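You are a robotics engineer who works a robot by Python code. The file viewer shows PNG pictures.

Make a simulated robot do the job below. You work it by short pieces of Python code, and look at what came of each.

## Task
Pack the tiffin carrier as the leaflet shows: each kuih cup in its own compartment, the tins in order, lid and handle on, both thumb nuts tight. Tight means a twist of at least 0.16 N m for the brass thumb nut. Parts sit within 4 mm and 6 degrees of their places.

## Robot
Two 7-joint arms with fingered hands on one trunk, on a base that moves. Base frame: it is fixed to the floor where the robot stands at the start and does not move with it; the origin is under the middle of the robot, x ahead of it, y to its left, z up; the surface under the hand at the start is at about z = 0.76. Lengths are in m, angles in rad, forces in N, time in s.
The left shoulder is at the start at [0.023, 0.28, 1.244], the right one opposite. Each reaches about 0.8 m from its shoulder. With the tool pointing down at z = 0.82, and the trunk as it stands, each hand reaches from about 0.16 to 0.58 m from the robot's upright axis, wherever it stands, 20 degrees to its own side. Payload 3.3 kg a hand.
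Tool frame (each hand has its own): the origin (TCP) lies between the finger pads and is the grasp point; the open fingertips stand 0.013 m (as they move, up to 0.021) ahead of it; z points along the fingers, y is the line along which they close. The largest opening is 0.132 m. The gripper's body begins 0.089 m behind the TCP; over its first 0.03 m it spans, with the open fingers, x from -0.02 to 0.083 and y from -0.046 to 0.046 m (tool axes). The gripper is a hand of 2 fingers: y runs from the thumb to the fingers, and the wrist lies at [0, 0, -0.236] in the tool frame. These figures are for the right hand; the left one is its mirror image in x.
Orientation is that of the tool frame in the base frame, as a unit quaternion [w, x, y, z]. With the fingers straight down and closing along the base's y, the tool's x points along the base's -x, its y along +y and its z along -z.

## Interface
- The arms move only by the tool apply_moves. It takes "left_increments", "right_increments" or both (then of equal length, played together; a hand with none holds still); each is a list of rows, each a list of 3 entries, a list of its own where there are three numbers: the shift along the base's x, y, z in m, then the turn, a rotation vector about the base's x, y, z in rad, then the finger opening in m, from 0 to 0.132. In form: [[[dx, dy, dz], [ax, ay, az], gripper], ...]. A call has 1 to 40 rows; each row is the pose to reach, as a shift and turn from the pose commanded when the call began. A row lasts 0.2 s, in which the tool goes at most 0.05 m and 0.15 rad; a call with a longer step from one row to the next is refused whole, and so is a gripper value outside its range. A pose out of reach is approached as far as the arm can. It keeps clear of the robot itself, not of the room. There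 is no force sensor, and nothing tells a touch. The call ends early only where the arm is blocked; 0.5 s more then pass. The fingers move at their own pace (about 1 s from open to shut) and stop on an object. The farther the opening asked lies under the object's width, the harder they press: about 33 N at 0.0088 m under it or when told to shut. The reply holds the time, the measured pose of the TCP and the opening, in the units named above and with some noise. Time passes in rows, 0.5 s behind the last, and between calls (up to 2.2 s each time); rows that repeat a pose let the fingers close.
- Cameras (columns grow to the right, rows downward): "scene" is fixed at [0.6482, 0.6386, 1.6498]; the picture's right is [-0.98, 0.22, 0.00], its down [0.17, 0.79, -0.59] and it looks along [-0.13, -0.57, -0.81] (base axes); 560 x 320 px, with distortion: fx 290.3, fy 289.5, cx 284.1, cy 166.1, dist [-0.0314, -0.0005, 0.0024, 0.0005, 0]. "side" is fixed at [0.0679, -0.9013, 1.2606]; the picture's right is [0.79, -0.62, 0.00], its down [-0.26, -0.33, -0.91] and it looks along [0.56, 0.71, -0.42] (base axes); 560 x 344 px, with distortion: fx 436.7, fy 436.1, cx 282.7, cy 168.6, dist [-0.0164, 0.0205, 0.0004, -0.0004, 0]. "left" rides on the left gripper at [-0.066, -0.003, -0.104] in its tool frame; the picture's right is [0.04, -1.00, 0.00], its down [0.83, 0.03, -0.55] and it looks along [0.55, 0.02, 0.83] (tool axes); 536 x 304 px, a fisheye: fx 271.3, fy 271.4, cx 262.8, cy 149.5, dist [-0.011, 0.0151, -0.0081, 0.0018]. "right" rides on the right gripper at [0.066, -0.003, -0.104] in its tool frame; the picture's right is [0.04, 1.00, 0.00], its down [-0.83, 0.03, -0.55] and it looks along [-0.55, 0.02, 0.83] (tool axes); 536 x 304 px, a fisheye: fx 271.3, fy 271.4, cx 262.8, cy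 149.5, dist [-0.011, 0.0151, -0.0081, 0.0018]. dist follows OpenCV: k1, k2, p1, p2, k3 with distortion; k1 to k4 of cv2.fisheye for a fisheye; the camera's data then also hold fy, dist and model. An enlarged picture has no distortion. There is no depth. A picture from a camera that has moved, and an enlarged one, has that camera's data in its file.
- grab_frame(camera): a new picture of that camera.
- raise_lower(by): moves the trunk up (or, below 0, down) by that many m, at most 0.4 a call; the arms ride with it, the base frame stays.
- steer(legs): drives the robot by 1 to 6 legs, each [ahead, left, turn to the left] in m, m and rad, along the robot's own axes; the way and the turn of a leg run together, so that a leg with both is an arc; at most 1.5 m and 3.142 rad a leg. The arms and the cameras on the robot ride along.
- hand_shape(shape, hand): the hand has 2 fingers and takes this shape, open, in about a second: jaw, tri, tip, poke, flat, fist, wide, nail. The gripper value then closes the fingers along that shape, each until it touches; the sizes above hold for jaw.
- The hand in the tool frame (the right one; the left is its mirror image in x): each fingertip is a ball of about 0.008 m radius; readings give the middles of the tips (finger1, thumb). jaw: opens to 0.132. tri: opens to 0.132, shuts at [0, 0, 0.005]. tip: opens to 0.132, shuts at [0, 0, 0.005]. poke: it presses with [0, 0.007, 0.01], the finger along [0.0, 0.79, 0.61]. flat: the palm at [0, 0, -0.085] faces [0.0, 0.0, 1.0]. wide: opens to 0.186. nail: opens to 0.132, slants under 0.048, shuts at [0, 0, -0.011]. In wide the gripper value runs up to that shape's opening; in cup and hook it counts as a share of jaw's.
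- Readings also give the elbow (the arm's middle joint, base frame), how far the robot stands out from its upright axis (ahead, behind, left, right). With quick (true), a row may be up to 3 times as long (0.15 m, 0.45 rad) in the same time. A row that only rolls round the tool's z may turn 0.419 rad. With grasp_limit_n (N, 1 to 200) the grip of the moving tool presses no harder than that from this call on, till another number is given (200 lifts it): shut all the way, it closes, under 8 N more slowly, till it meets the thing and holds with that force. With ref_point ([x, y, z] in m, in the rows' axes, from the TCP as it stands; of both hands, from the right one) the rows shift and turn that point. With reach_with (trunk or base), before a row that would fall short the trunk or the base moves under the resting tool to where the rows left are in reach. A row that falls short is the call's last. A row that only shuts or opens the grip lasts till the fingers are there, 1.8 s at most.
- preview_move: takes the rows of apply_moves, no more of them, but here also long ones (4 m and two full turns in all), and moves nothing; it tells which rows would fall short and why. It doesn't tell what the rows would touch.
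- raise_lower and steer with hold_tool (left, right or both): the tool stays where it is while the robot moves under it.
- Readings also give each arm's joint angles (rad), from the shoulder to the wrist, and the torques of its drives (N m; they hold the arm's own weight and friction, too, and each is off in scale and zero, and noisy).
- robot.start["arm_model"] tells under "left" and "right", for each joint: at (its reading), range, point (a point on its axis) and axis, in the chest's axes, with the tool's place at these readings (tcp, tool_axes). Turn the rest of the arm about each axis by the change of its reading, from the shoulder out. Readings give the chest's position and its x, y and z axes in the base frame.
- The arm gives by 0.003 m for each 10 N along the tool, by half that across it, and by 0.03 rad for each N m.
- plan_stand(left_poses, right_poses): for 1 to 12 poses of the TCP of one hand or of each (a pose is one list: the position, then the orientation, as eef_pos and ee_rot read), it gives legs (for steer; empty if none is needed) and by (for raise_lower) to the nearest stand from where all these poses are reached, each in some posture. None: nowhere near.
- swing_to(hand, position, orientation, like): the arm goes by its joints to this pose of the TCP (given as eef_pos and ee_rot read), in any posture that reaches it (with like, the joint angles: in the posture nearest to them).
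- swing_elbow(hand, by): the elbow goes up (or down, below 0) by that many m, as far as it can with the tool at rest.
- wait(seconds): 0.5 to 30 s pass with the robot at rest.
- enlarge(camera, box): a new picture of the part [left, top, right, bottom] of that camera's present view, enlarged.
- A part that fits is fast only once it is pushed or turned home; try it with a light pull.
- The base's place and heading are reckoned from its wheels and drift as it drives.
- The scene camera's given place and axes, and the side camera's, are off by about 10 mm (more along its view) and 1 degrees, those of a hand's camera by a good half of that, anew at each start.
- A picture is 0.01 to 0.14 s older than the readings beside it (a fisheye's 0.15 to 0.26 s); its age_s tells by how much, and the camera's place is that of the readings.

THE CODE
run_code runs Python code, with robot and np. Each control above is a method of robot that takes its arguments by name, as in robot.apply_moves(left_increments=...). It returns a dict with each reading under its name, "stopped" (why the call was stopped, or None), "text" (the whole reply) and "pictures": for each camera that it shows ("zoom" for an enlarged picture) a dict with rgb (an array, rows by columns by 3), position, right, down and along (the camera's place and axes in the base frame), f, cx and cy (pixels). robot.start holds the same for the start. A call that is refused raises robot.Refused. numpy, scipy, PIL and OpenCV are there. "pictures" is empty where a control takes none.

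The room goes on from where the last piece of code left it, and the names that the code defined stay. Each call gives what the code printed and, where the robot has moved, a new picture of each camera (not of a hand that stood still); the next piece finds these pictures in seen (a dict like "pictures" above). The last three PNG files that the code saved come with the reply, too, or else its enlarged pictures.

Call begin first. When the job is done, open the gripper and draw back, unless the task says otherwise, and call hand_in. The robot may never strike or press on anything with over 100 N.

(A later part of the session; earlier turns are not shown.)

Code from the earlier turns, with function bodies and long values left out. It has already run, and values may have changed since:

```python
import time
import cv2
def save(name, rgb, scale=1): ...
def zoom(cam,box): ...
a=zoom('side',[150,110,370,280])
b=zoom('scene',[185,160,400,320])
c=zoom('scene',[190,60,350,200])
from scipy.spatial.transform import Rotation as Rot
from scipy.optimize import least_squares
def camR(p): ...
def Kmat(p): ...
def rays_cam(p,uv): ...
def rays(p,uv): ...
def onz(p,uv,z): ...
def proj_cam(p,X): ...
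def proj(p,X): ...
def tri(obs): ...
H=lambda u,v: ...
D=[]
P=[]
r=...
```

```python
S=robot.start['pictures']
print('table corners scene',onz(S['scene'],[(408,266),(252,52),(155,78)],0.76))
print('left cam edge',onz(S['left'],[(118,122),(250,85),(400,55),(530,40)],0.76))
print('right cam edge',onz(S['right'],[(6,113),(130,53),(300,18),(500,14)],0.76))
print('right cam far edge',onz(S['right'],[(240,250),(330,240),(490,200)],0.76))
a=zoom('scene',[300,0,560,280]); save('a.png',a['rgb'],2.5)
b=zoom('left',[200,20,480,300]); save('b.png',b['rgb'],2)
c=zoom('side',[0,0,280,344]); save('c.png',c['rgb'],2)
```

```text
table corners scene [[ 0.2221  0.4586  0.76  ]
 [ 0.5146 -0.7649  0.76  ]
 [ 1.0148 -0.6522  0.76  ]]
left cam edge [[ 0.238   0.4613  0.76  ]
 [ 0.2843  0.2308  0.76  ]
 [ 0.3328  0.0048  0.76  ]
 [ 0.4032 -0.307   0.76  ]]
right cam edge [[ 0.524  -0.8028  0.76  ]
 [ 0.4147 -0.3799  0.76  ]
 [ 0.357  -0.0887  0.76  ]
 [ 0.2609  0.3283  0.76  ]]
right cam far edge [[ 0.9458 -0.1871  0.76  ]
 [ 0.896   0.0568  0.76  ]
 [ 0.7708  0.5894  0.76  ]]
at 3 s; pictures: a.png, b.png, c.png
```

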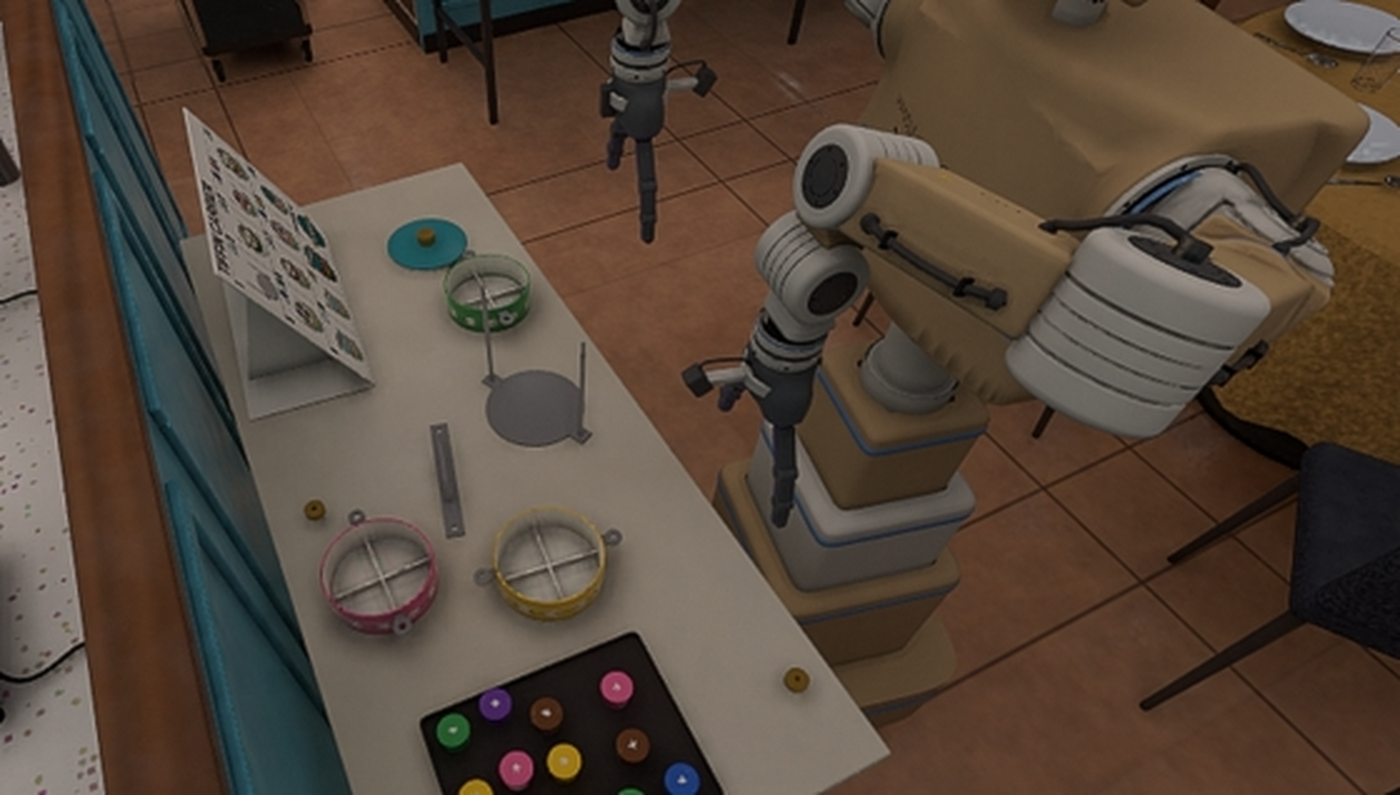

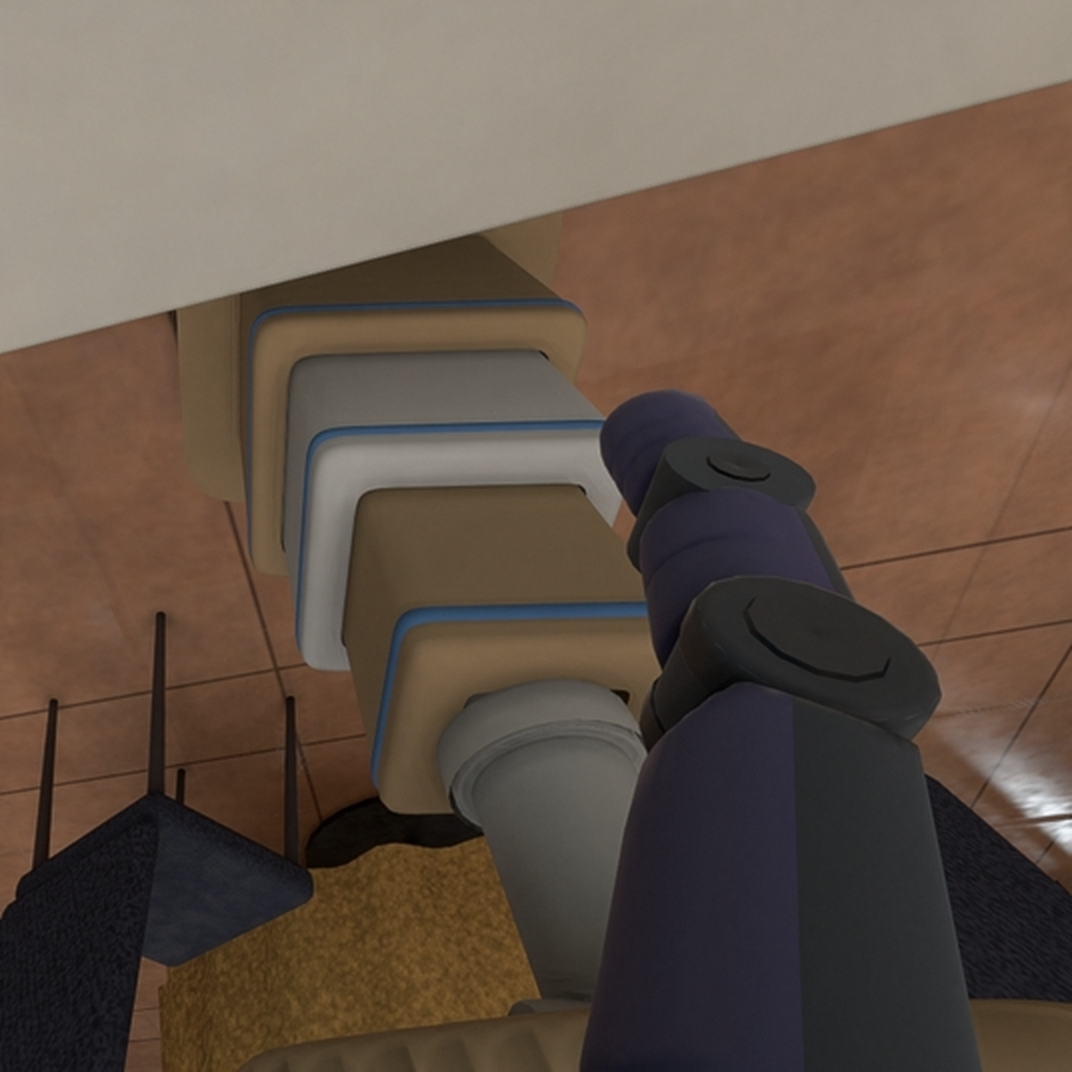

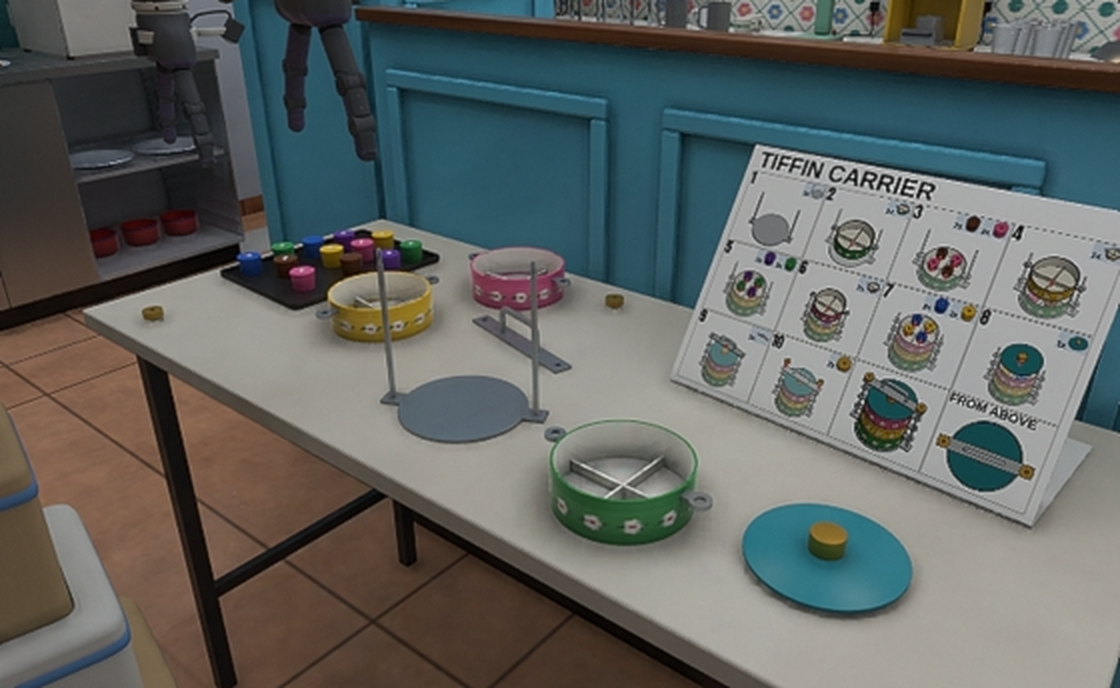

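```python
AM=robot.start['arm_model']
def rodr(a,t):
    a=np.asarray(a,float);a=a/np.linalg.norm(a)
    K=np.array([[0,-a[2],a[1]],[a[2],0,-a[0]],[-a[1],a[0],0]])
    return np.eye(3)+np.sin(t)*K+(1-np.cos(t))*K@K
def fk_chest(h,q,full=False):
    m=AM[h];R=np.eye(3);t=np.zeros(3);pts=[];axs=[]
    for i in range(7):
        p=np.array(m['point'][i]);ax=np.array(m['axis'][i])
        pts.append(R@p+t);axs.append(R@ax)
        Ri=rodr(ax,q[i]-m['at'][i]);t=R@(p-Ri@p)+t;R=R@Ri
    P=R@np.array(m['tcp'])+t;Q=R@np.array(m['tool_axes']).T
    return (P,Q,np.array(pts),np.array(axs)) if full else (P,Q)
def ik_chest(h,P,Q,q0,it=80,margin=0.05):
    rg=np.array(AM[h]['range']);lo=rg[:,0]+margin;hi=rg[:,1]-margin
    q=np.clip(np.array(q0,float),lo,hi)
    for _ in range(it):
        p,R,pts,axs=fk_chest(h,q,True)
        e=np.r_[P-p,0.25*Rot.from_matrix(Q@R.T).as_rotvec()]
        if np.linalg.norm(e)<2e-4:break
        J=np.vstack([np.cross(axs,p-pts).T,0.25*axs.T])
        act=np.ones(7,bool)
        for k in range(3):
            Ja=J*act
            dq=Ja.T@np.linalg.solve(Ja@Ja.T+1e-3*np.eye(6),e)
            bad=((q<=lo+1e-9)&(dq<0))|((q>=hi-1e-9)&(dq>0))
            if not bad.any():break
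            act&=~bad
        dq*=min(1,0.4/max(np.abs(dq).max(),1e-9))
        q=np.clip(q+dq,lo,hi)
    return q,np.linalg.norm(e)
def Rz(a): return rodr([0,0,1],a)
DOWN=np.diag([-1.,1,-1])
def Rdown(yaw_deg,tilt_deg=0,tdir_deg=0):
    # yaw about z; tilt: fingers lean toward direction tdir
    R=Rz(np.radians(yaw_deg))@DOWN
    td=np.radians(tdir_deg)
    return rodr([np.sin(td),-np.cos(td),0],np.radians(tilt_deg))@R
print(fk_chest('right',AM['right']['at']))
print(Rdown(0,20,0)[:,2])
q0=np.array(AM['right']['at'])
for dz in (0,-0.1,-0.2):
  for z in (0.78,0.97):
    print('trunk',dz,'z',z)
    for y in np.arange(0.15,-0.6,-0.1):
        s=''
        for x in np.arange(0.2,0.66,0.025):
            q,e=ik_chest('right',np.array([x-0.0077,y,z-1.2433-dz]),DOWN,q0,it=40)
            s+='#' if e<1e-3 else '.'
        print('  %5.2f'%y,s)
```

```text
(array([ 0.3727, -0.1473, -0.1362]), array([[-0.9998,  0.0002,  0.0212],
       [ 0.0002,  1.    , -0.0004],
       [-0.0212, -0.0004, -0.9998]]))
[ 0.342   0.     -0.9397]
trunk 0 z 0.78
   0.15 ...................
   0.05 ...................
  -0.05 ##########.........
  -0.15 ############.......
  -0.25 #############......
  -0.35 #############......
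  -0.45 ############.......
  -0.55 ##########.........
trunk 0 z 0.97
   0.15 ...................
   0.05 ...................
  -0.05 ############.......
  -0.15 .#############.....
  -0.25 ...###########.....
  -0.35 ...###########.....
  -0.45 ...##########......
  -0.55 .....######........
trunk -0.1 z 0.78
   0.15 ...................
   0.05 ...................
  -0.05 ###########........
  -0.15 #############......
  -0.25 ..############.....
  -0.35 .#############.....
  -0.45 #############......
  -0.55 ###########........
trunk -0.1 z 0.97
   0.15 ...................
   0.05 #####..............
  -0.05 ############.......
  -0.15 .############......
  -0.25 ...##########......
  -0.35 ..###########......
  -0.45 ......######.......
  -0.55 ...................
trunk -0.2 z 0.78
   0.15 ...................
   0.05 ...................
  -0.05 ############.......
  -0.15 .#############.....
  -0.25 ...###########.....
  -0.35 ...###########.....
  -0.45 ...##########......
  -0.55 .....######........
trunk -0.2 z 0.97
   0.15 ...................
   0.05 ####...............
  -0.05 ##########.........
  -0.15 ###########........
  -0.25 ###########........
  -0.35 ...#######.........
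  -0.45 ...................
  -0.55 ...................
at 3 s; pictures: none, as the robot has not moved
```

```python
rng=np.random.default_rng(0)
def ik_all(h,P,Q,n=12,it=60):
    rg=np.array(AM[h]['range']);out=[]
    for i in range(n):
        q,e=ik_chest(h,P,Q,rng.uniform(rg[:,0],rg[:,1]),it=it)
        if e<1e-3: out.append(q)
    return out
t=time.time()
for P in ([0.51,-0.12,0.80],[0.51,-0.12,1.0],[0.54,-0.367,0.79],[0.545,-0.198,0.82],[0.4,-0.12,0.8],[0.4,-0.12,1.02],[0.4,0.0,1.02]):
    s=ik_all('right',np.array(P)-[0.0077,0,1.2433],DOWN,n=25)
    print(P,len(s))
    for q in s[:5]:
        print('   ',q.round(2),'elbow',(fk_chest('right',q,True)[2][3]+[0.0077,0,1.2433]).round(2))
print(time.time()-t)
cur=np.array(robot.start['right_eef_pos'])
for P in ([0.51,-0.12,0.80],[0.51,-0.12,1.0],[0.54,-0.367,0.79]):
    print(robot.preview_move(right_increments=[[list(np.array(P)-cur),[0,0,0],0.13]])['text'])
```

```text
[0.51, -0.12, 0.8] 3
    [ 0.99 -0.2  -0.24  0.39 -0.49 -1.37 -0.8 ] elbow [ 0.28 -0.22  1.11]
    [ 0.89 -0.27 -0.2   0.56  0.17 -1.47 -1.41] elbow [ 0.26 -0.2   1.09]
    [ 1.03 -0.19 -0.26  0.32 -0.54 -1.32 -0.74] elbow [ 0.28 -0.22  1.12]
[0.51, -0.12, 1.0] 4
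    [ 1.89 -0.23 -2.46  0.72 -1.09  0.92  1.04] elbow [ 0.29 -0.2   1.31]
    [ 1.83 -0.28 -2.43  0.55 -1.25  0.92  0.87] elbow [ 0.29 -0.18  1.29]
    [ 1.93 -0.22 -2.52  0.82 -0.95  0.93  1.16] elbow [ 0.29 -0.2   1.32]
    [ 1.82 -0.29 -2.44  0.51 -1.27  0.93  0.84] elbow [ 0.29 -0.18  1.29]
[0.54, -0.367, 0.79] 0
[0.545, -0.198, 0.82] 6
    [ 1.12 -0.1  -0.12  0.23 -0.26 -1.34 -1.18] elbow [ 0.3  -0.25  1.14]
    [ 1.09 -0.17 -0.04  0.27  0.24 -1.37 -1.63] elbow [ 0.29 -0.23  1.14]
    [ 1.14 -0.11 -0.12  0.19 -0.26 -1.32 -1.17] elbow [ 0.3  -0.25  1.15]
    [ 1.12 -0.18 -0.02  0.2   0.26 -1.33 -1.65] elbow [ 0.29 -0.23  1.15]
    [ 1.13 -0.18 -0.01  0.18  0.26 -1.32 -1.65] elbow [ 0.29 -0.23  1.15]
[0.4, -0.12, 0.8] 8
    [ 1.67 -0.1  -2.52  1.38 -0.64  0.26  1.55] elbow [ 0.31 -0.24  1.25]
    [ 0.38 -0.21 -0.21  1.41 -0.42 -1.86 -0.9 ] elbow [ 0.16 -0.21  0.99]
    [ 1.25  0.12 -1.62  1.16 -1.37 -0.26  1.03] elbow [ 0.3  -0.29  1.15]
    [ 0.43 -0.28 -0.01  1.32 -0.91 -1.89 -0.56] elbow [ 0.17 -0.2   1.  ]
    [ 0.44 -0.11 -0.59  1.39  0.56 -1.87 -1.54] elbow [ 0.17 -0.23  0.99]
[0.4, -0.12, 1.02] 5
    [ 2.17  0.07 -2.2   1.63 -0.96  0.57  1.55] elbow [ 0.27 -0.28  1.4 ]
    [ 2.04  0.13 -1.98  1.58 -1.23  0.46  1.43] elbow [ 0.29 -0.29  1.37]
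    [ 1.93  0.15 -1.8   1.53 -1.41  0.37  1.36] elbow [ 0.3  -0.3   1.34]
    [ 1.95  0.15 -1.83  1.54 -1.38  0.38  1.37] elbow [ 0.3  -0.3   1.35]
    [ 2.34 -0.06 -2.51  1.69 -0.52  0.67  1.74] elbow [ 0.25 -0.25  1.43]
[0.4, 0.0, 1.02] 3
    [ 2.14 -0.32 -2.21  1.24 -0.91  0.76  1.64] elbow [ 0.26 -0.17  1.38]
    [ 1.93 -0.29 -1.86  1.03 -1.42  0.49  1.31] elbow [ 0.28 -0.17  1.33]
    [ 1.93 -0.29 -1.85  1.03 -1.42  0.49  1.31] elbow [ 0.28 -0.17  1.33]
4.5148766040802
right hand would fall short: row 1 (row 1: joint 3 at its end (1 is at the shoulder); short by 0.02 m and 0.0 rad; another posture of the arm reaches the last pose; with reach_with the robot looks for a place from which the rows are in reach)
right fingertips at the last pose, as now bent (base frame): [[0.508, -0.047, 0.795], [0.508, -0.195, 0.795]]
every row is in reach
right fingertips at the last pose, as now bent (base frame): [[0.508, -0.047, 0.995], [0.508, -0.195, 0.995]]
right hand would fall short: row 1 (row 1: joint 3 at its end (1 is at the shoulder); short by 0.035 m and 0.0 rad; the last pose is in reach with the trunk moved by -0.15 m; with reach_with the robot looks for a place from which the rows are in reach)
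right fingertips at the last pose, as now bent (base frame): [[0.538, -0.294, 0.785], [0.538, -0.442, 0.785]]
at 3 s; pictures: scene, side
```

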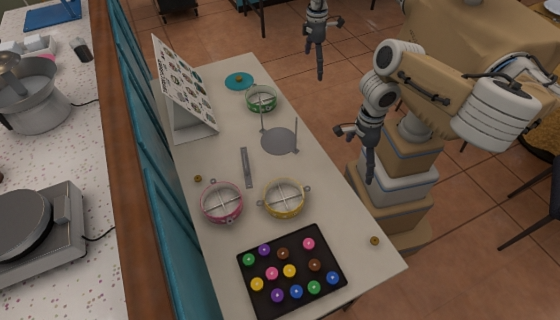

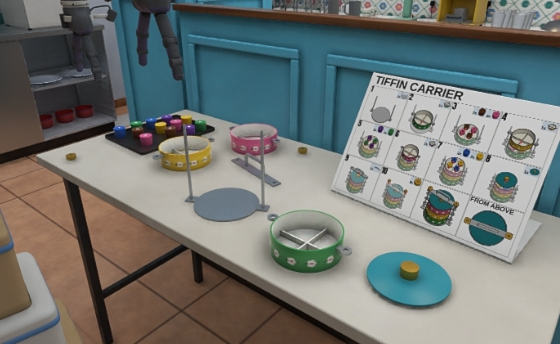

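```python
Ha=lambda u,v:[(u+.5)/2.5-.5,(v+.5)/2.5-.5]
print('top sec FL',tri([(a,Ha(878,452)),(b,H(405,612))]))
print('top sec BL',tri([(a,Ha(985,425)),(b,H(376,790))]))
print('mid sec FL',tri([(a,Ha(825,545)),(b,H(315,435))]))
print('mid sec BL',tri([(a,Ha(972,512)),(b,H(299,650))]))
print('low sec FL',tri([(a,Ha(803,622)),(b,H(258,315))]))
print('low sec BL',tri([(a,Ha(958,585)),(b,H(250,560))]))
print('table leg',onz(c,H(228,685),0.0), onz(c,H(408,565),0.0))
```

```text
top sec FL (array([0.0493, 0.072 , 0.7611]), [0.004264740658436467, 0.004265066446162249])
top sec BL (array([-0.0799,  0.0937,  0.8167]), [0.0014826634547116305, 0.0014829570616039778])
mid sec FL (array([0.1107, 0.1222, 0.6103]), [0.006494364177104891, 0.0064944985678357285])
mid sec BL (array([-0.1241,  0.1294,  0.6351]), [0.004306478818232499, 0.004306181121821912])
low sec FL (array([0.1405, 0.1664, 0.4456]), [0.024449373748459777, 0.024449193237291944])
low sec BL (array([-0.1565,  0.1694,  0.4568]), [0.007216311505577404, 0.007215738691824633])
table leg [[0.3011 0.4396 0.    ]] [[0.7274 0.5372 0.    ]]
at 3 s; pictures: none, as the robot has not moved
```

```python
print('chair legs',onz(a,[Ha(1145,708),Ha(1172,560),Ha(1036,435)],0.0))
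ST={}
def upd(r):
    if 'left_eef_pos' in r: ST.update({k:v for k,v in r.items() if k not in('pictures',)})
    if r.get('stopped'): print('STOPPED:',r['stopped'])
    return r
upd(robot.wait(seconds=0.5))
def q2R(q): return Rot.from_quat([q[1],q[2],q[3],q[0]]).as_matrix()
def R2q(R):
    x=Rot.from_matrix(R).as_quat(); return [float(x[3]),float(x[0]),float(x[1]),float(x[2])]
def pose(h): return np.array(ST[h+'_eef_pos']),q2R(ST[h+'_ee_rot'])
GR={'left':0.132,'right':0.132}
def mkrows(dp,dr,g,v=0.03,w=0.12,n=None,smooth=True):
    dp=np.asarray(dp,float);dr=np.asarray(dr,float)
    if n is None: n=max(1,int(np.ceil(max(np.linalg.norm(dp)/v,np.linalg.norm(dr)/w)-1e-9)))
    return [[(dp*(i+1)/n).tolist(),(dr*(i+1)/n).tolist(),float(g)] for i in range(n)]
def rel(h,dp=(0,0,0),dr=(0,0,0),g=None,v=0.03,w=0.12,hold=0,check=True,**kw):
    if g is not None: GR[h]=g
    dp=np.asarray(dp,float);dr=np.asarray(dr,float)
    n=max(1,int(np.ceil(max(np.linalg.norm(dp)/v,np.linalg.norm(dr)/w)-1e-9)))
    if n+hold>40:
        k=int(np.ceil(n/(40-hold)))
        for i in range(k): r=rel(h,dp/k,dr/k,None,v,w,hold,check,**kw)
        return r
    rows=mkrows(dp,dr,GR[h],n=n); rows+=[rows[-1]]*hold
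    if check and (np.linalg.norm(dp)>0.012 or np.linalg.norm(dr)>0.05):
        t=robot.preview_move(**{h+'_increments':rows})['text']
        if 'every row is in reach' not in t: raise RuntimeError('preview: '+t)
    r=upd(robot.apply_moves(**{h+'_increments':rows},**kw))
    if r.get('stopped'): raise RuntimeError('stopped: '+str(r['stopped']))
    return r
def perr(h,P,R):
    p,r=pose(h)
    return (np.zeros(3) if P is None else np.asarray(P)-p),(np.zeros(3) if R is None else Rot.from_matrix(R@r.T).as_rotvec())
def goto(h,P=None,R=None,g=None,v=0.03,w=0.12,fix=1,tol=0.0004,hold=1,**kw):
    if P is None: P=pose(h)[0]
    if R is None: R=pose(h)[1]
    dp,dr=perr(h,P,R); r=rel(h,dp,dr,g,v,w,hold,**kw)
    for i in range(fix):
        dp,dr=perr(h,P,R)
        if np.linalg.norm(dp)<tol and np.linalg.norm(dr)<0.004: break
        if np.linalg.norm(dp)>0.01: print('large err',dp); break
        r=rel(h,dp,dr,None,v,w,hold)
    return r
def yaw_of(R): 
    return np.degrees(np.arctan2(-R[1,0],-R[0,0]))
def show(h):
    p,R=pose(h); print(h,'p',p,'yaw %.1f'%yaw_of(R),'z',R[:,2].round(3),'w',ST[h+'_gripper_width'],'q',np.round(ST[h+'_joint angles'],2),'base',ST['robot x, y, heading'],'chest z',ST['chest position'][2])
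goto('left',[0.42,0.36,1.0],Rdown(90))
show('left')
goto('left',[0.45,0.38,0.97],Rdown(179))
show('left')
```

```text
chair legs [[-0.715   0.3388  0.    ]
 [-1.0121  0.0339  0.    ]
 [-0.912  -0.3825  0.    ]]
left p [0.4204 0.3608 0.9996] yaw 90.3 z [ 0.004  0.001 -1.   ] w 0.1317 q [ 2.09  0.73 -2.16  1.63 -1.31  0.35 -0.73] base [0.0006, 0.0029, 0.003] chest z 1.2435
left p [0.4496 0.3788 0.969 ] yaw 178.9 z [ 0.     0.004 -1.   ] w 0.1317 q [ 1.96  0.68 -2.15  1.4  -1.29  0.34  0.67] base [0.0006, 0.0029, 0.003] chest z 1.2421
at 12 s; pictures: scene, left, side
```

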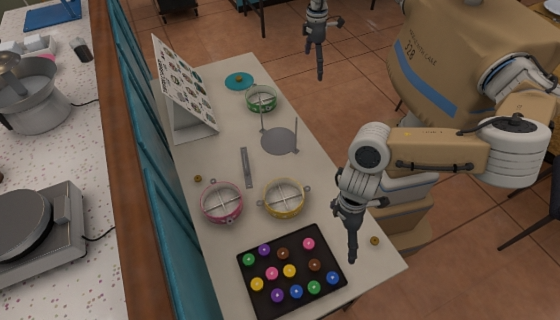

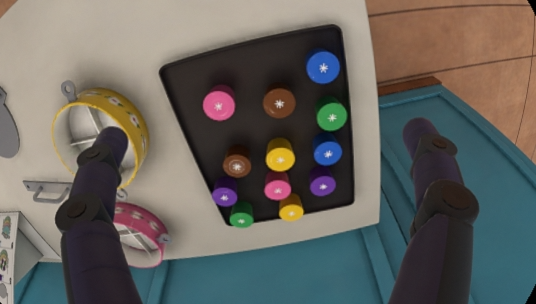

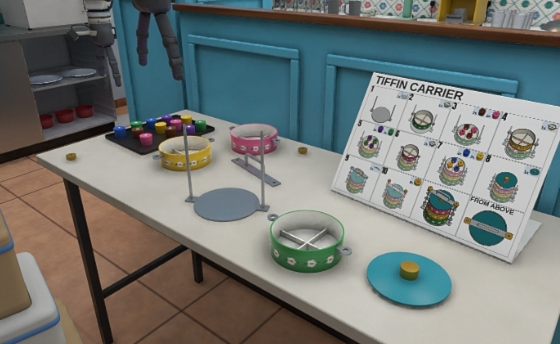

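```python
r=upd(robot.steer(legs=[[0.117,0.023,0.0],[0,0,0.217]])); print(r['text'])
p=robot.grab_frame(camera='left')['pictures']['left']
z=zoom('left',[180,20,380,230]); print({k:v for k,v in z.items() if k!='rgb'},z['rgb'].shape)
print({k:v for k,v in p.items() if k!='rgb'})
z=zoom('left',[220,80,310,130]); print({k:v for k,v in z.items() if k!='rgb'},z['rgb'].shape)
```

```text
time_s: 14.1
left_eef_pos: [0.4772, 0.4873, 0.9704]
left_ee_rot: [-0.001, 0.995, 0.096, 0.001]
left_gripper_width: 0.1317
left_shape: jaw
left_fingertips: [[-0.0005, 0.0744, 0.0047], [0.0003, -0.075, 0.0055]]
left_joint angles: [1.962, 0.677, -2.149, 1.398, -1.286, 0.335, 0.667]
left_joint torques: [13.81, -2.79, 5.24, -0.57, -0.03, 0.15, -0.18]
left_elbow: [0.2717, 0.5096, 1.3182]
right_eef_pos: [0.522, -0.0407, 1.097]
right_ee_rot: [-0.001, -0.106, 0.994, -0.001]
right_gripper_width: 0.1322
right_shape: jaw
right_fingertips: [[0.0008, 0.0733, 0.0044], [-0.0001, -0.0734, 0.0044]]
right_joint angles: [2.236, 0.239, -1.887, 1.676, -1.361, 0.609, 1.398]
right_joint torques: [10.75, 0.93, 3.68, -3.2, -0.1, 0.09, -0.08]
right_elbow: [0.4388, -0.2365, 1.4153]
trunk travel left (down, up): [-0.525, 0.236]
robot x, y, heading: [0.1132, 0.0222, 0.217]
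stands out: [0.499, 0.303, 0.52, 0.384]
chest position: [0.1247, 0.0249, 1.242]
chest axes: [[0.9773, 0.2112, -0.0189], [-0.2113, 0.9774, -0.0005], [0.0183, 0.0045, 0.9998]]
{'position': array([0.4112, 0.4757, 1.0722]), 'right': array([-0.1509,  0.9885,  0.0025]), 'down': array([0.8221, 0.1241, 0.5557]), 'along': array([ 0.549 ,  0.0859, -0.8314]), 'f': 604.9, 'cx': 219.0, 'cy': 337.4, 'age_s': 0.153} (536, 536, 3)
{'position': array([0.4112, 0.4757, 1.0722]), 'right': array([-0.1509,  0.9885,  0.0025]), 'down': array([0.8221, 0.1241, 0.5557]), 'along': array([ 0.549 ,  0.0859, -0.8314]), 'f': 271.3, 'cx': 262.8, 'cy': 149.5, 'fy': 271.4, 'dist': array([-0.011 ,  0.0151, -0.0081,  0.0018]), 'model': 'fisheye', 'age_s': 0.153}
{'position': array([0.4112, 0.4757, 1.0722]), 'right': array([-0.1509,  0.9885,  0.0025]), 'down': array([0.8221, 0.1241, 0.5557]), 'along': array([ 0.549 ,  0.0859, -0.8314]), 'f': 1563.9, 'cx': 254.3, 'cy': 531.0, 'age_s': 0.153} (536, 536, 3)
at 14 s; pictures: scene, right, left, side, 050_zoom.png, 051_zoom.png
```

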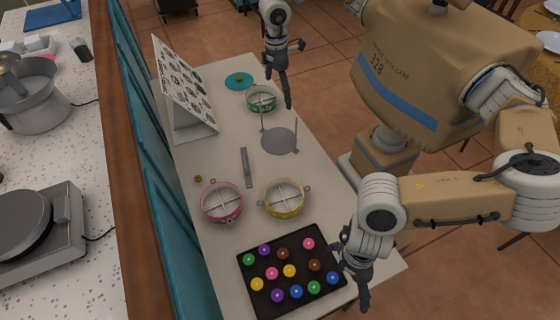

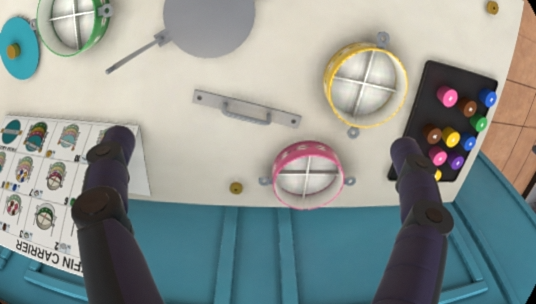

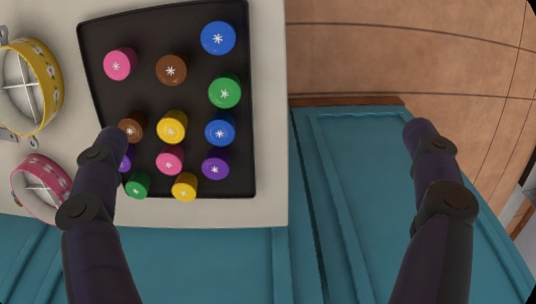

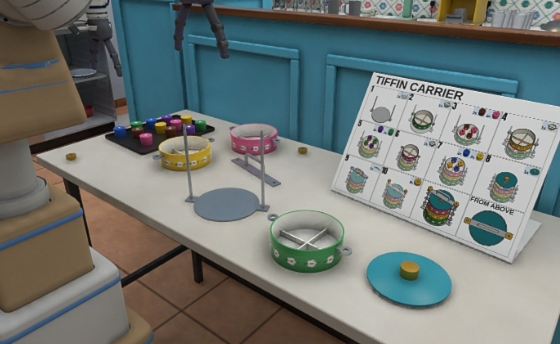

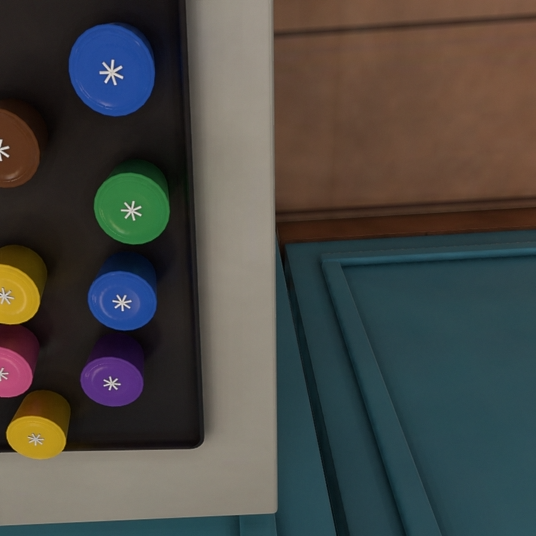

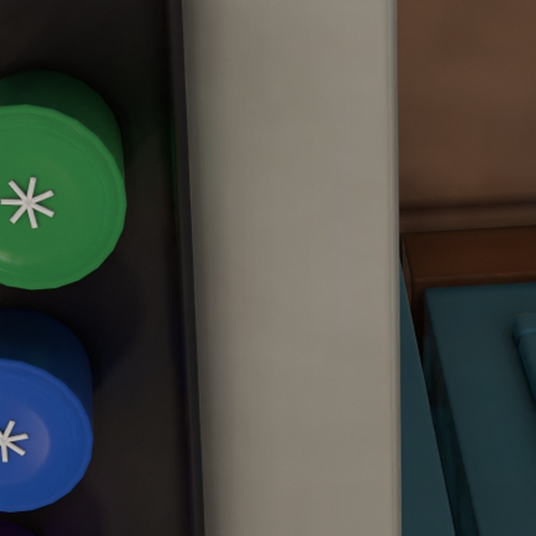

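```python
import copy
CAL={'left':np.zeros(6),'right':np.zeros(6),'scene':np.zeros(6),'side':np.zeros(6)}
SIZE={'left':(536,304),'right':(536,304),'scene':(560,320),'side':(560,344)}
def corr(p,cam,cal=None):
    cal=CAL[cam] if cal is None else cal
    raw=p.get('raw',p)
    q=dict(p);q['raw']={k:raw[k] for k in('position','right','down','along')};q['cam']=cam
    R=camR(raw);U,_,Vt=np.linalg.svd(R);R=U@Vt
    q['position']=np.array(raw['position'])+R@cal[:3]
    R2=R@Rot.from_rotvec(cal[3:6]).as_matrix()
    q['right'],q['down'],q['along']=R2.T
    return q
def grab(cam): return corr(robot.grab_frame(camera=cam)['pictures'][cam],cam)
def zoomc(cam,box):
    W,Hh=SIZE[cam]
    box=[max(0,int(box[0])),max(0,int(box[1])),min(W,int(np.ceil(box[2]))),min(Hh,int(np.ceil(box[3])))]
    return corr(robot.enlarge(camera=cam,box=box)['pictures']['zoom'],cam)
def zoom_at(cam,pts,pad=15,p=None,minsz=50):
    p=p or grab(cam); uv=proj(p,pts)
    lo=uv.min(0)-pad;hi=uv.max(0)+pad;c=(lo+hi)/2;s=np.maximum(hi-lo,minsz)/2
    return zoomc(cam,np.r_[c-s,c+s])
def rectify(p,c,z,half,res=0.0002,yaw=0):
    # top view: up = +x (turned by yaw), left = +y
    hx,hy=(half,half) if np.isscalar(half) else half
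    n=int(round(2*hx/res));m=int(round(2*hy/res))
    i,j=np.mgrid[0:n,0:m]
    L=np.stack([((n-1)/2-i)*res,((m-1)/2-j)*res,np.zeros((n,m))],-1).reshape(-1,3)
    X=L@Rz(yaw).T+[c[0],c[1],z]
    uv=proj(p,X).astype(np.float32).reshape(n,m,2)
    im=cv2.remap(p['rgb'],uv[...,0],uv[...,1],cv2.INTER_CUBIC,borderValue=0)
    def toW(u,v): return (Rz(yaw)@np.array([((n-1)/2-v)*res,((m-1)/2-u)*res,0])+[c[0],c[1],z])
    return im,toW
def star(p,X,search=0.012):
    res=0.0002
    uv=proj(p,X)[0];h,w=p['rgb'].shape[:2]
    if not(15<uv[0]<w-15 and 15<uv[1]<h-15): return None
    im,toW=rectify(p,X,X[2],search+0.012,res)
    g=im.astype(np.float32).min(2)
    k=lambda r0,r1:(lambda d:((d>=r0)&(d<r1)).astype(np.float32))(np.hypot(*np.mgrid[-60:61,-60:61])*res)
    k1=k(0,0.005);k2=k(0.008,0.012)
    s=cv2.filter2D(g,-1,k1/k1.sum()-k2/k2.sum())
    sat=(im.max(2).astype(np.float32)-g)/(im.max(2)+1.)
    s2=cv2.filter2D((sat>0.3).astype(np.float32),-1,k2/k2.sum())
    s=s*(s2>0.95)
    n=g.shape[0];yy,xx=np.mgrid[0:n,0:n];s[np.hypot(xx-(n-1)/2,yy-(n-1)/2)*res>search]=0
    v,u=np.unravel_index(s.argmax(),s.shape)
    if s.max()<18: return None
    for it in range(4):
        d=np.hypot(xx-u,yy-v)*res;m=d<0.008
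        bg=np.median(g[(d>0.007)&(d<0.009)]);top=np.percentile(g[m],97)
        wt=np.clip((g-bg)/(top-bg)-0.3,0,0.4)*m
        u,v=(wt*xx).sum()/wt.sum(),(wt*yy).sum()/wt.sum()
    return proj(p,toW(u,v))[0]
pl=corr(p,'left')
CUPN=['pink1','brown1','blue1','green1','brown2','yellow1','blue2','purple1','pink2','purple2','green2','yellow2']
uv0=[(116,66),(170,71),(217,38),(224,94),(128,131),(170,131),(219,133),(121,166),(168,164),(215,169),(136,191),(183,192)]
CUP=dict(zip(CUPN,onz(pl,uv0,0.797)))
def view_cups(cam):
    p=grab(cam);z=zoom_at(cam,list(CUP.values()),12,p)
    return z,{k:u for k in CUP if (u:=star(z,CUP[k])) is not None}
z,o=view_cups('left')
im=z['rgb'].copy()
for k,u in o.items(): cv2.circle(im,(int(round(u[0])),int(round(u[1]))),2,(255,0,0),-1)
save('a.png',im,1.5); print(z['f'],len(o)); print(CUP)
VIEWS={'left':[(z,o)],'right':[]}
```

```text
672.1 11
{'pink1': array([0.5049, 0.3217, 0.797 ]), 'brown1': array([0.5067, 0.3891, 0.797 ]), 'blue1': array([0.4658, 0.4379, 0.797 ]), 'green1': array([0.5271, 0.4512, 0.797 ]), 'brown2': array([0.5906, 0.3304, 0.797 ]), 'yellow1': array([0.583 , 0.3886, 0.797 ]), 'blue2': array([0.5775, 0.4493, 0.797 ]), 'purple1': array([0.6505, 0.3105, 0.797 ]), 'pink2': array([0.6345, 0.3836, 0.797 ]), 'purple2': array([0.6323, 0.4474, 0.797 ]), 'green2': array([0.6951, 0.3278, 0.797 ]), 'yellow2': array([0.6817, 0.4029, 0.797 ])}
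at 14 s; pictures: a.png
```

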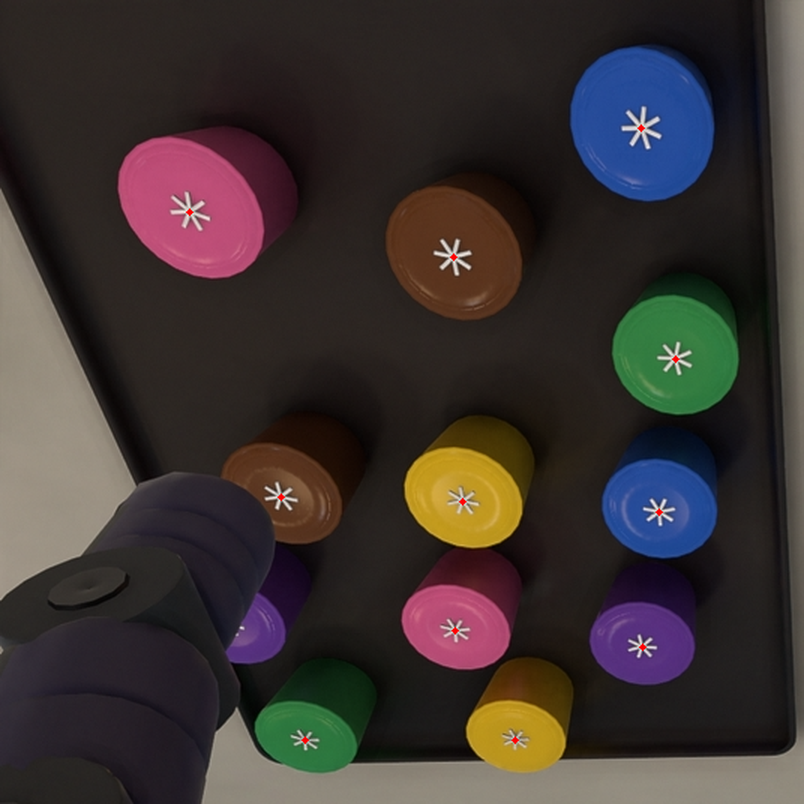

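```python
def collect(h,poses):
    for P,R in poses:
        try:
            goto(h,P,R,fix=0,hold=2)
        except RuntimeError as e:
            print('skip',P,str(e)[:200]); 
            if 'stopped' in str(e): raise
            continue
        upd(robot.wait(seconds=0.5))
        z,o=view_cups(h); z['tool']=pose(h); VIEWS[h].append((z,o)); print(len(o),'%.0f'%z['f'],end=' ');show(h)
collect('left',[([0.52,0.39,0.92],Rdown(185)),([0.55,0.39,0.88],Rdown(230)),([0.56,0.39,0.92],Rdown(275)),([0.56,0.39,0.90],Rdown(200,22,10)),
 ([0.53,0.39,0.95],Rdown(180,15,180)),([0.56,0.39,0.90],Rdown(135)),([0.56,0.39,0.92],Rdown(90)),([0.56,0.39,0.92],Rdown(90,20,90)),([0.56,0.39,0.90],Rdown(45)),([0.56,0.39,0.90],Rdown(0)),([0.6,0.39,0.90],Rdown(0,25,0)),([0.55,0.39,0.93],Rdown(60,20,-90))])
```

```text
12 577 left p [0.5191 0.3903 0.9192] yaw -174.8 z [-0.     0.004 -1.   ] w 0.1317 q [ 1.79  0.42 -2.08  1.29 -1.21  0.29  0.76] base [0.1132, 0.0221, 0.215] chest z 1.242
11 359 left p [0.5508 0.3917 0.8798] yaw -130.2 z [-0.    -0.004 -1.   ] w 0.1317 q [ 1.61  0.28 -1.97  0.9  -1.26  0.26  1.31] base [0.1132, 0.0221, 0.215] chest z 1.242
11 428 left p [0.5582 0.3892 0.9206] yaw -84.9 z [-0.003  0.008 -1.   ] w 0.1317 q [ 1.72  0.24 -2.04  0.89 -1.3   0.36  2.12] base [0.1132, 0.0221, 0.215] chest z 1.2388
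10 455 left p [0.5599 0.3904 0.8992] yaw -159.3 z [ 0.367  0.065 -0.928] w 0.1317 q [ 1.8   0.54 -2.15  1.63 -0.89 -0.18  1.21] base [0.1132, 0.0222, 0.215] chest z 1.2363
skip [0.53, 0.39, 0.95] preview: left hand would fall short: row 7, 8, 9 (row 7: joint 3 at its end (1 is at the shoulder); short by 0.008 m and 0.087 rad; another posture of the arm reaches the last pose; with reach_with th
10 512 left p [0.5613 0.39   0.9007] yaw 135.3 z [-0.004 -0.    -1.   ] w 0.1317 q [ 1.77  0.22 -2.27  0.97 -1.09  0.51 -0.18] base [0.1132, 0.0221, 0.215] chest z 1.2335
12 433 left p [0.5584 0.3869 0.92  ] yaw 89.5 z [ 0.003 -0.006 -1.   ] w 0.1317 q [ 1.78  0.24 -2.21  0.99 -1.16  0.48 -1.  ] base [0.1132, 0.0222, 0.215] chest z 1.2368
12 478 left p [0.5618 0.3921 0.9193] yaw 90.2 z [-0.002  0.344 -0.939] w 0.1317 q [ 1.77 -0.01 -2.32  0.93 -1.3   0.32 -0.87] base [0.1132, 0.0221, 0.215] chest z 1.2368
10 374 left p [0.5589 0.3898 0.8989] yaw 44.8 z [ 0.002  0.001 -1.   ] w 0.1317 q [ 1.74  0.23 -2.23  0.96 -1.11  0.47 -1.78] base [0.1132, 0.0222, 0.215] chest z 1.2391
7 588 left p [0.5606 0.3918 0.901 ] yaw -0.0 z [-0.006 -0.002 -1.   ] w 0.1317 q [ 1.79  0.21 -2.36  1.   -1.01  0.56 -2.48] base [0.1132, 0.0222, 0.215] chest z 1.2358
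12 450 left p [0.5995 0.39   0.8996] yaw 0.1 z [ 0.427  0.002 -0.904] w 0.1317 q [ 1.74  0.52 -2.16  1.48 -0.75 -0.13 -2.38] base [0.1132, 0.0222, 0.215] chest z 1.2447
8 376 left p [0.5506 0.3873 0.9307] yaw 58.5 z [-0.002 -0.34  -0.94 ] w 0.1317 q [ 1.68  0.37 -2.04  0.77 -1.23  0.7  -1.83] base [0.1132, 0.0221, 0.215] chest z 1.2447
at 46 s; pictures: scene, left, side, 100_zoom.png, 105_zoom.png, 110_zoom.png
```

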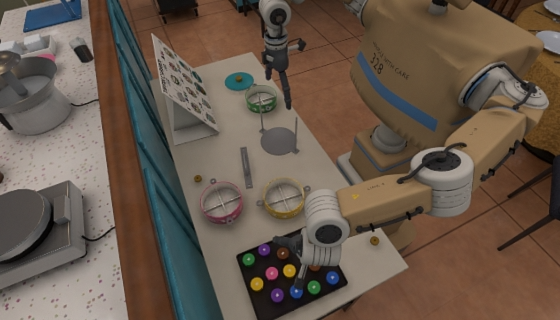

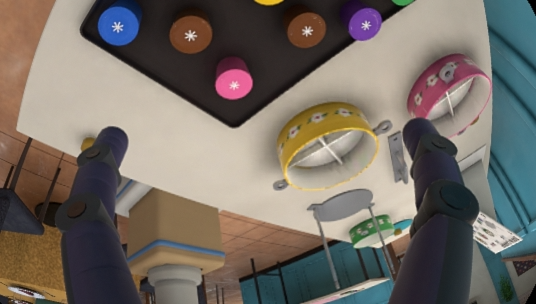

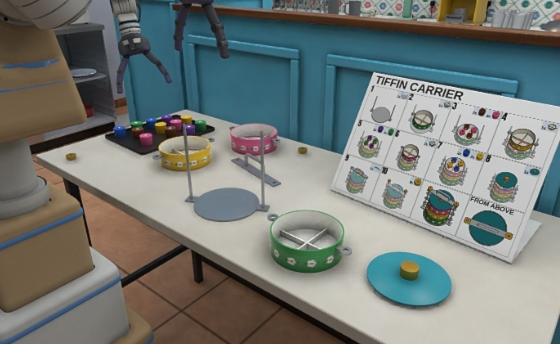

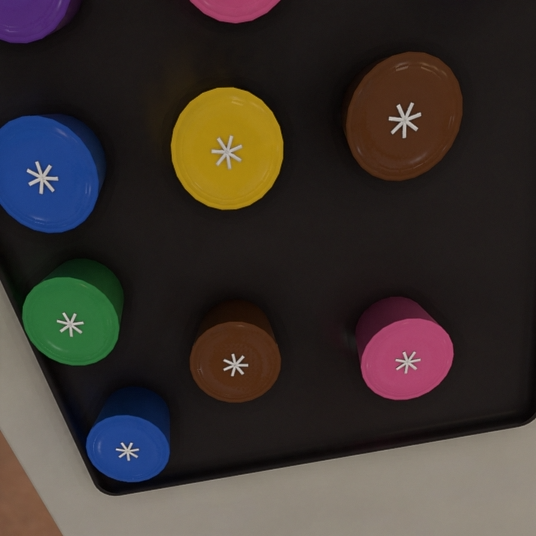

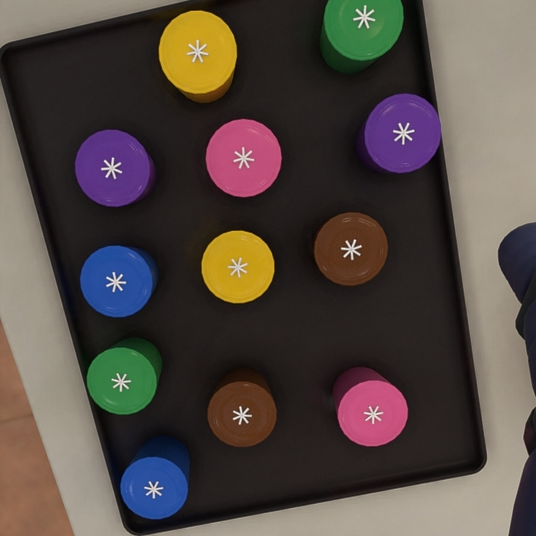

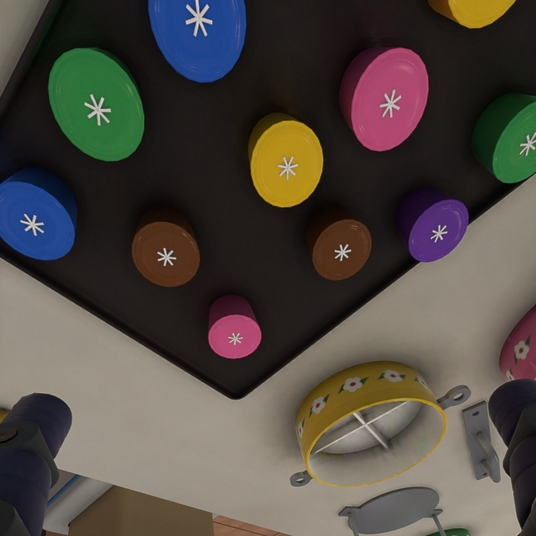

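```python
def quiet(): save('q.png',np.zeros((8,8,3),np.uint8))
def bundle(h,views,names,X0,extra=False):
    def unpack(x): return x[:6],x[6:9],x[9:].reshape(-1,3)
    def res(x,det=False):
        cal,ex,X=unpack(x);out=[];per=[]
        for z,o in views:
            p=corr(z,h,cal);ks=[k for k in names if k in o]
            p['f']=p['f']*(1+ex[2]);
            uv=proj(p,X[[names.index(k) for k in ks]])+ex[:2]
            d=np.linalg.norm(X[[names.index(k) for k in ks]]-p['position'],axis=1)
            e=(uv-np.array([o[k] for k in ks]))/p['f']*d[:,None]*1000
            out.append(e.ravel());per.append(e)
        out.append(ex*np.array([1,1,300])*(0.1 if extra else 100))
        return per if det else np.concatenate(out)
    s=least_squares(res,np.r_[np.zeros(9),np.array(X0).ravel()],loss='soft_l1',f_scale=0.3,x_scale=1e-3)
    cal,ex,X=unpack(s.x)
    for e in res(s.x,True): print('  mean',e.mean(0).round(2),'sd',e.std(0).round(2))
    print('cal',cal[:3]*1000,np.degrees(cal[3:]),'ex',ex)
    return cal,X
cal,X=bundle('left',VIEWS['left'],CUPN,[CUP[k] for k in CUPN]);print(X)
cal2,X2=bundle('left',VIEWS['left'],CUPN,[CUP[k] for k in CUPN],True);print(X2)
quiet()
```

```text
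mean [-0.06 -0.15] sd [0.22 0.14]
  mean [1.07 0.3 ] sd [0.3  0.24]
  mean [-0.24  0.97] sd [0.2  0.15]
  mean [ 2.09 -0.14] sd [0.38 0.13]
  mean [ 0.07 -0.69] sd [0.32 0.15]
  mean [-0.33  1.38] sd [0.27 0.35]
  mean [-1.85  0.21] sd [0.83 0.4 ]
  mean [ 1.8  -0.09] sd [0.29 0.18]
  mean [-0.64  0.66] sd [0.4  0.18]
  mean [-0.39 -0.55] sd [0.11 0.28]
  mean [-0.06 -0.53] sd [0.17 0.49]
  mean [ 0.65 -0.36] sd [0.68 0.18]
cal [-3.0951  1.3724 10.5861] [-0.0952  0.8193 -0.5663] ex [ 0. -0. -0.]
[[0.5119 0.3269 0.7961]
 [0.5128 0.3933 0.7962]
 [0.4728 0.4402 0.7959]
 [0.5316 0.4536 0.796 ]
 [0.5955 0.3391 0.7958]
 [0.5881 0.3937 0.7959]
 [0.5825 0.4533 0.7954]
 [0.6491 0.3157 0.7953]
 [0.6397 0.3897 0.7951]
 [0.6363 0.4518 0.7951]
 [0.7007 0.3341 0.7935]
 [0.6865 0.4096 0.7949]]
  mean [ 0.   -0.06] sd [0.23 0.15]
  mean [0.83 0.41] sd [0.24 0.26]
  mean [-0.22  0.45] sd [0.39 0.21]
  mean [ 2.05 -0.31] sd [0.35 0.2 ]
  mean [ 0.18 -0.67] sd [0.41 0.42]
  mean [-0.49  1.54] sd [0.28 0.32]
  mean [-2.04  0.25] sd [0.86 0.39]
  mean [ 1.48 -0.05] sd [0.3  0.25]
  mean [-0.54  0.46] sd [0.26 0.19]
  mean [-0.34 -0.19] sd [0.14 0.21]
  mean [-0.2  -0.67] sd [0.21 0.47]
  mean [ 0.66 -0.51] sd [0.57 0.27]
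cal [-3.6867  0.5431 13.7129] [ 0.04    1.0466 -0.6328] ex [ 0.2544 -3.0597 -0.0163]
[[0.5119 0.3267 0.796 ]
 [0.5126 0.3932 0.7959]
 [0.4723 0.4401 0.7956]
 [0.5312 0.4535 0.7959]
 [0.5956 0.339  0.7959]
 [0.588  0.3937 0.7958]
 [0.5822 0.4535 0.7954]
 [0.6493 0.3158 0.7959]
 [0.6395 0.3899 0.7954]
 [0.6363 0.4521 0.7952]
 [0.7009 0.3342 0.7942]
 [0.6866 0.4099 0.7954]]
at 46 s; pictures: q.png
```

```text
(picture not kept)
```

```python
for z,o in VIEWS['left'][1:]:
    p,R=z['tool'];raw=z['raw']
    print((R.T@(raw['position']-p))*1000,np.degrees(Rot.from_matrix(R.T@camR(raw)).as_rotvec()))
def bundle2(h,views,names,X0,sp=1.0,sr=0.3,cal0=np.zeros(6)):
    n=len(views)
    def unpack(x): return x[:6],x[6:6+6*n].reshape(n,6),x[6+6*n:].reshape(-1,3)
    def res(x,det=False):
        cal,dv,X=unpack(x);out=[];per=[]
        for (z,o),d6 in zip(views,dv):
            p=corr(z,h,cal+d6);ks=[k for k in names if k in o]
            uv=proj(p,X[[names.index(k) for k in ks]])
            d=np.linalg.norm(X[[names.index(k) for k in ks]]-p['position'],axis=1)
            e=(uv-np.array([o[k] for k in ks]))/p['f']*d[:,None]*1000
            out.append(e.ravel()/0.08);per.append(e)
            out.append(np.r_[d6[:3]*1000/sp,np.degrees(d6[3:])/sr])
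        return per if det else np.concatenate(out)
    s=least_squares(res,np.r_[cal0,np.zeros(6*n),np.array(X0).ravel()],loss='soft_l1',f_scale=2,x_scale=1e-3)
    cal,dv,X=unpack(s.x)
    for (z,o),e,d6 in zip(views,res(s.x,True),dv):
        R=camR(z['raw']);print('  sd',e.std(0).round(2),'dpos W',(R@d6[:3]*1000).round(2),'drot W',np.degrees(R@d6[3:]).round(2))
    print('cal',cal[:3]*1000,np.degrees(cal[3:]))
    return cal,dv,X
cal,dv,X=bundle2('left',VIEWS['left'],CUPN,X,cal0=cal);print(X)
quiet()
```

```text
[ -65.5847   -2.2195 -103.6038] [-26.8813  25.4549 -84.9354]
[ -68.0949   -3.4822 -103.1725] [-26.5776  25.6191 -85.017 ]
[ -67.2982   -1.224  -103.28  ] [-26.7517  25.6021 -84.8271]
[ -65.6565   -2.2843 -103.2236] [-26.7517  25.5177 -84.9295]
[ -67.7482   -2.0251 -102.9087] [-26.7361  25.6471 -84.7075]
[ -67.8444   -4.3186 -105.0728] [-26.6549  25.6116 -85.1263]
[ -66.4164   -0.8713 -104.5317] [-26.8553  25.5733 -84.814 ]
[ -66.8168   -4.1092 -104.8735] [-26.7826  25.7209 -84.9365]
[ -64.9761   -4.308  -104.1833] [-26.5491  25.5914 -84.8871]
[ -65.8721   -3.9528 -103.372 ] [-26.6335  25.6597 -84.9515]
[ -66.0727   -2.6242 -104.1628] [-26.6929  25.6306 -85.0012]
  sd [0.02 0.01] dpos W [-0.15  0.1   0.1 ] drot W [-0.   -0.01  0.04]
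  sd [0.02 0.01] dpos W [-0.5   0.87  0.85] drot W [ 0.07 -0.08 -0.  ]
  sd [0.02 0.02] dpos W [0.8  0.14 0.88] drot W [ 0.1  -0.04 -0.04]
  sd [0.02 0.02] dpos W [-1.31  0.34 -0.36] drot W [-0.07 -0.    0.05]
  sd [0.03 0.01] dpos W [-0.44 -0.44  0.57] drot W [0.02 0.02 0.01]
  sd [0.02 0.02] dpos W [ 0.45 -1.29 -0.  ] drot W [ 0.01 -0.09  0.06]
  sd [0.03 0.02] dpos W [-1.09 -0.11 -1.31] drot W [-0.01  0.06 -0.09]
  sd [0.02 0.01] dpos W [ 1.4  -0.01 -0.01] drot W [ 0.09 -0.08  0.04]
  sd [0.03 0.02] dpos W [-0.52  0.09 -0.14] drot W [ 0.04  0.08 -0.03]
  sd [0.02 0.02] dpos W [0.98 0.38 0.06] drot W [ 0.09  0.04 -0.05]
  sd [0.01 0.01] dpos W [0.21 0.09 0.6 ] drot W [ 0.03 -0.14 -0.01]
  sd [0.02 0.02] dpos W [ 0.2  -0.22 -1.31] drot W [ 0.01 -0.01  0.03]
cal [-2.2013  0.6773 10.3764] [-0.322   0.6096 -0.4394]
[[0.512  0.3274 0.7964]
 [0.5129 0.3937 0.7963]
 [0.4731 0.4407 0.7963]
 [0.5319 0.4539 0.7963]
 [0.5956 0.3392 0.7963]
 [0.5883 0.3937 0.7963]
 [0.5826 0.4532 0.7963]
 [0.6486 0.3159 0.7963]
 [0.6394 0.3897 0.7964]
 [0.6364 0.4514 0.7963]
 [0.6987 0.3345 0.7963]
 [0.6865 0.4092 0.7964]]
at 46 s; pictures: q.png
```

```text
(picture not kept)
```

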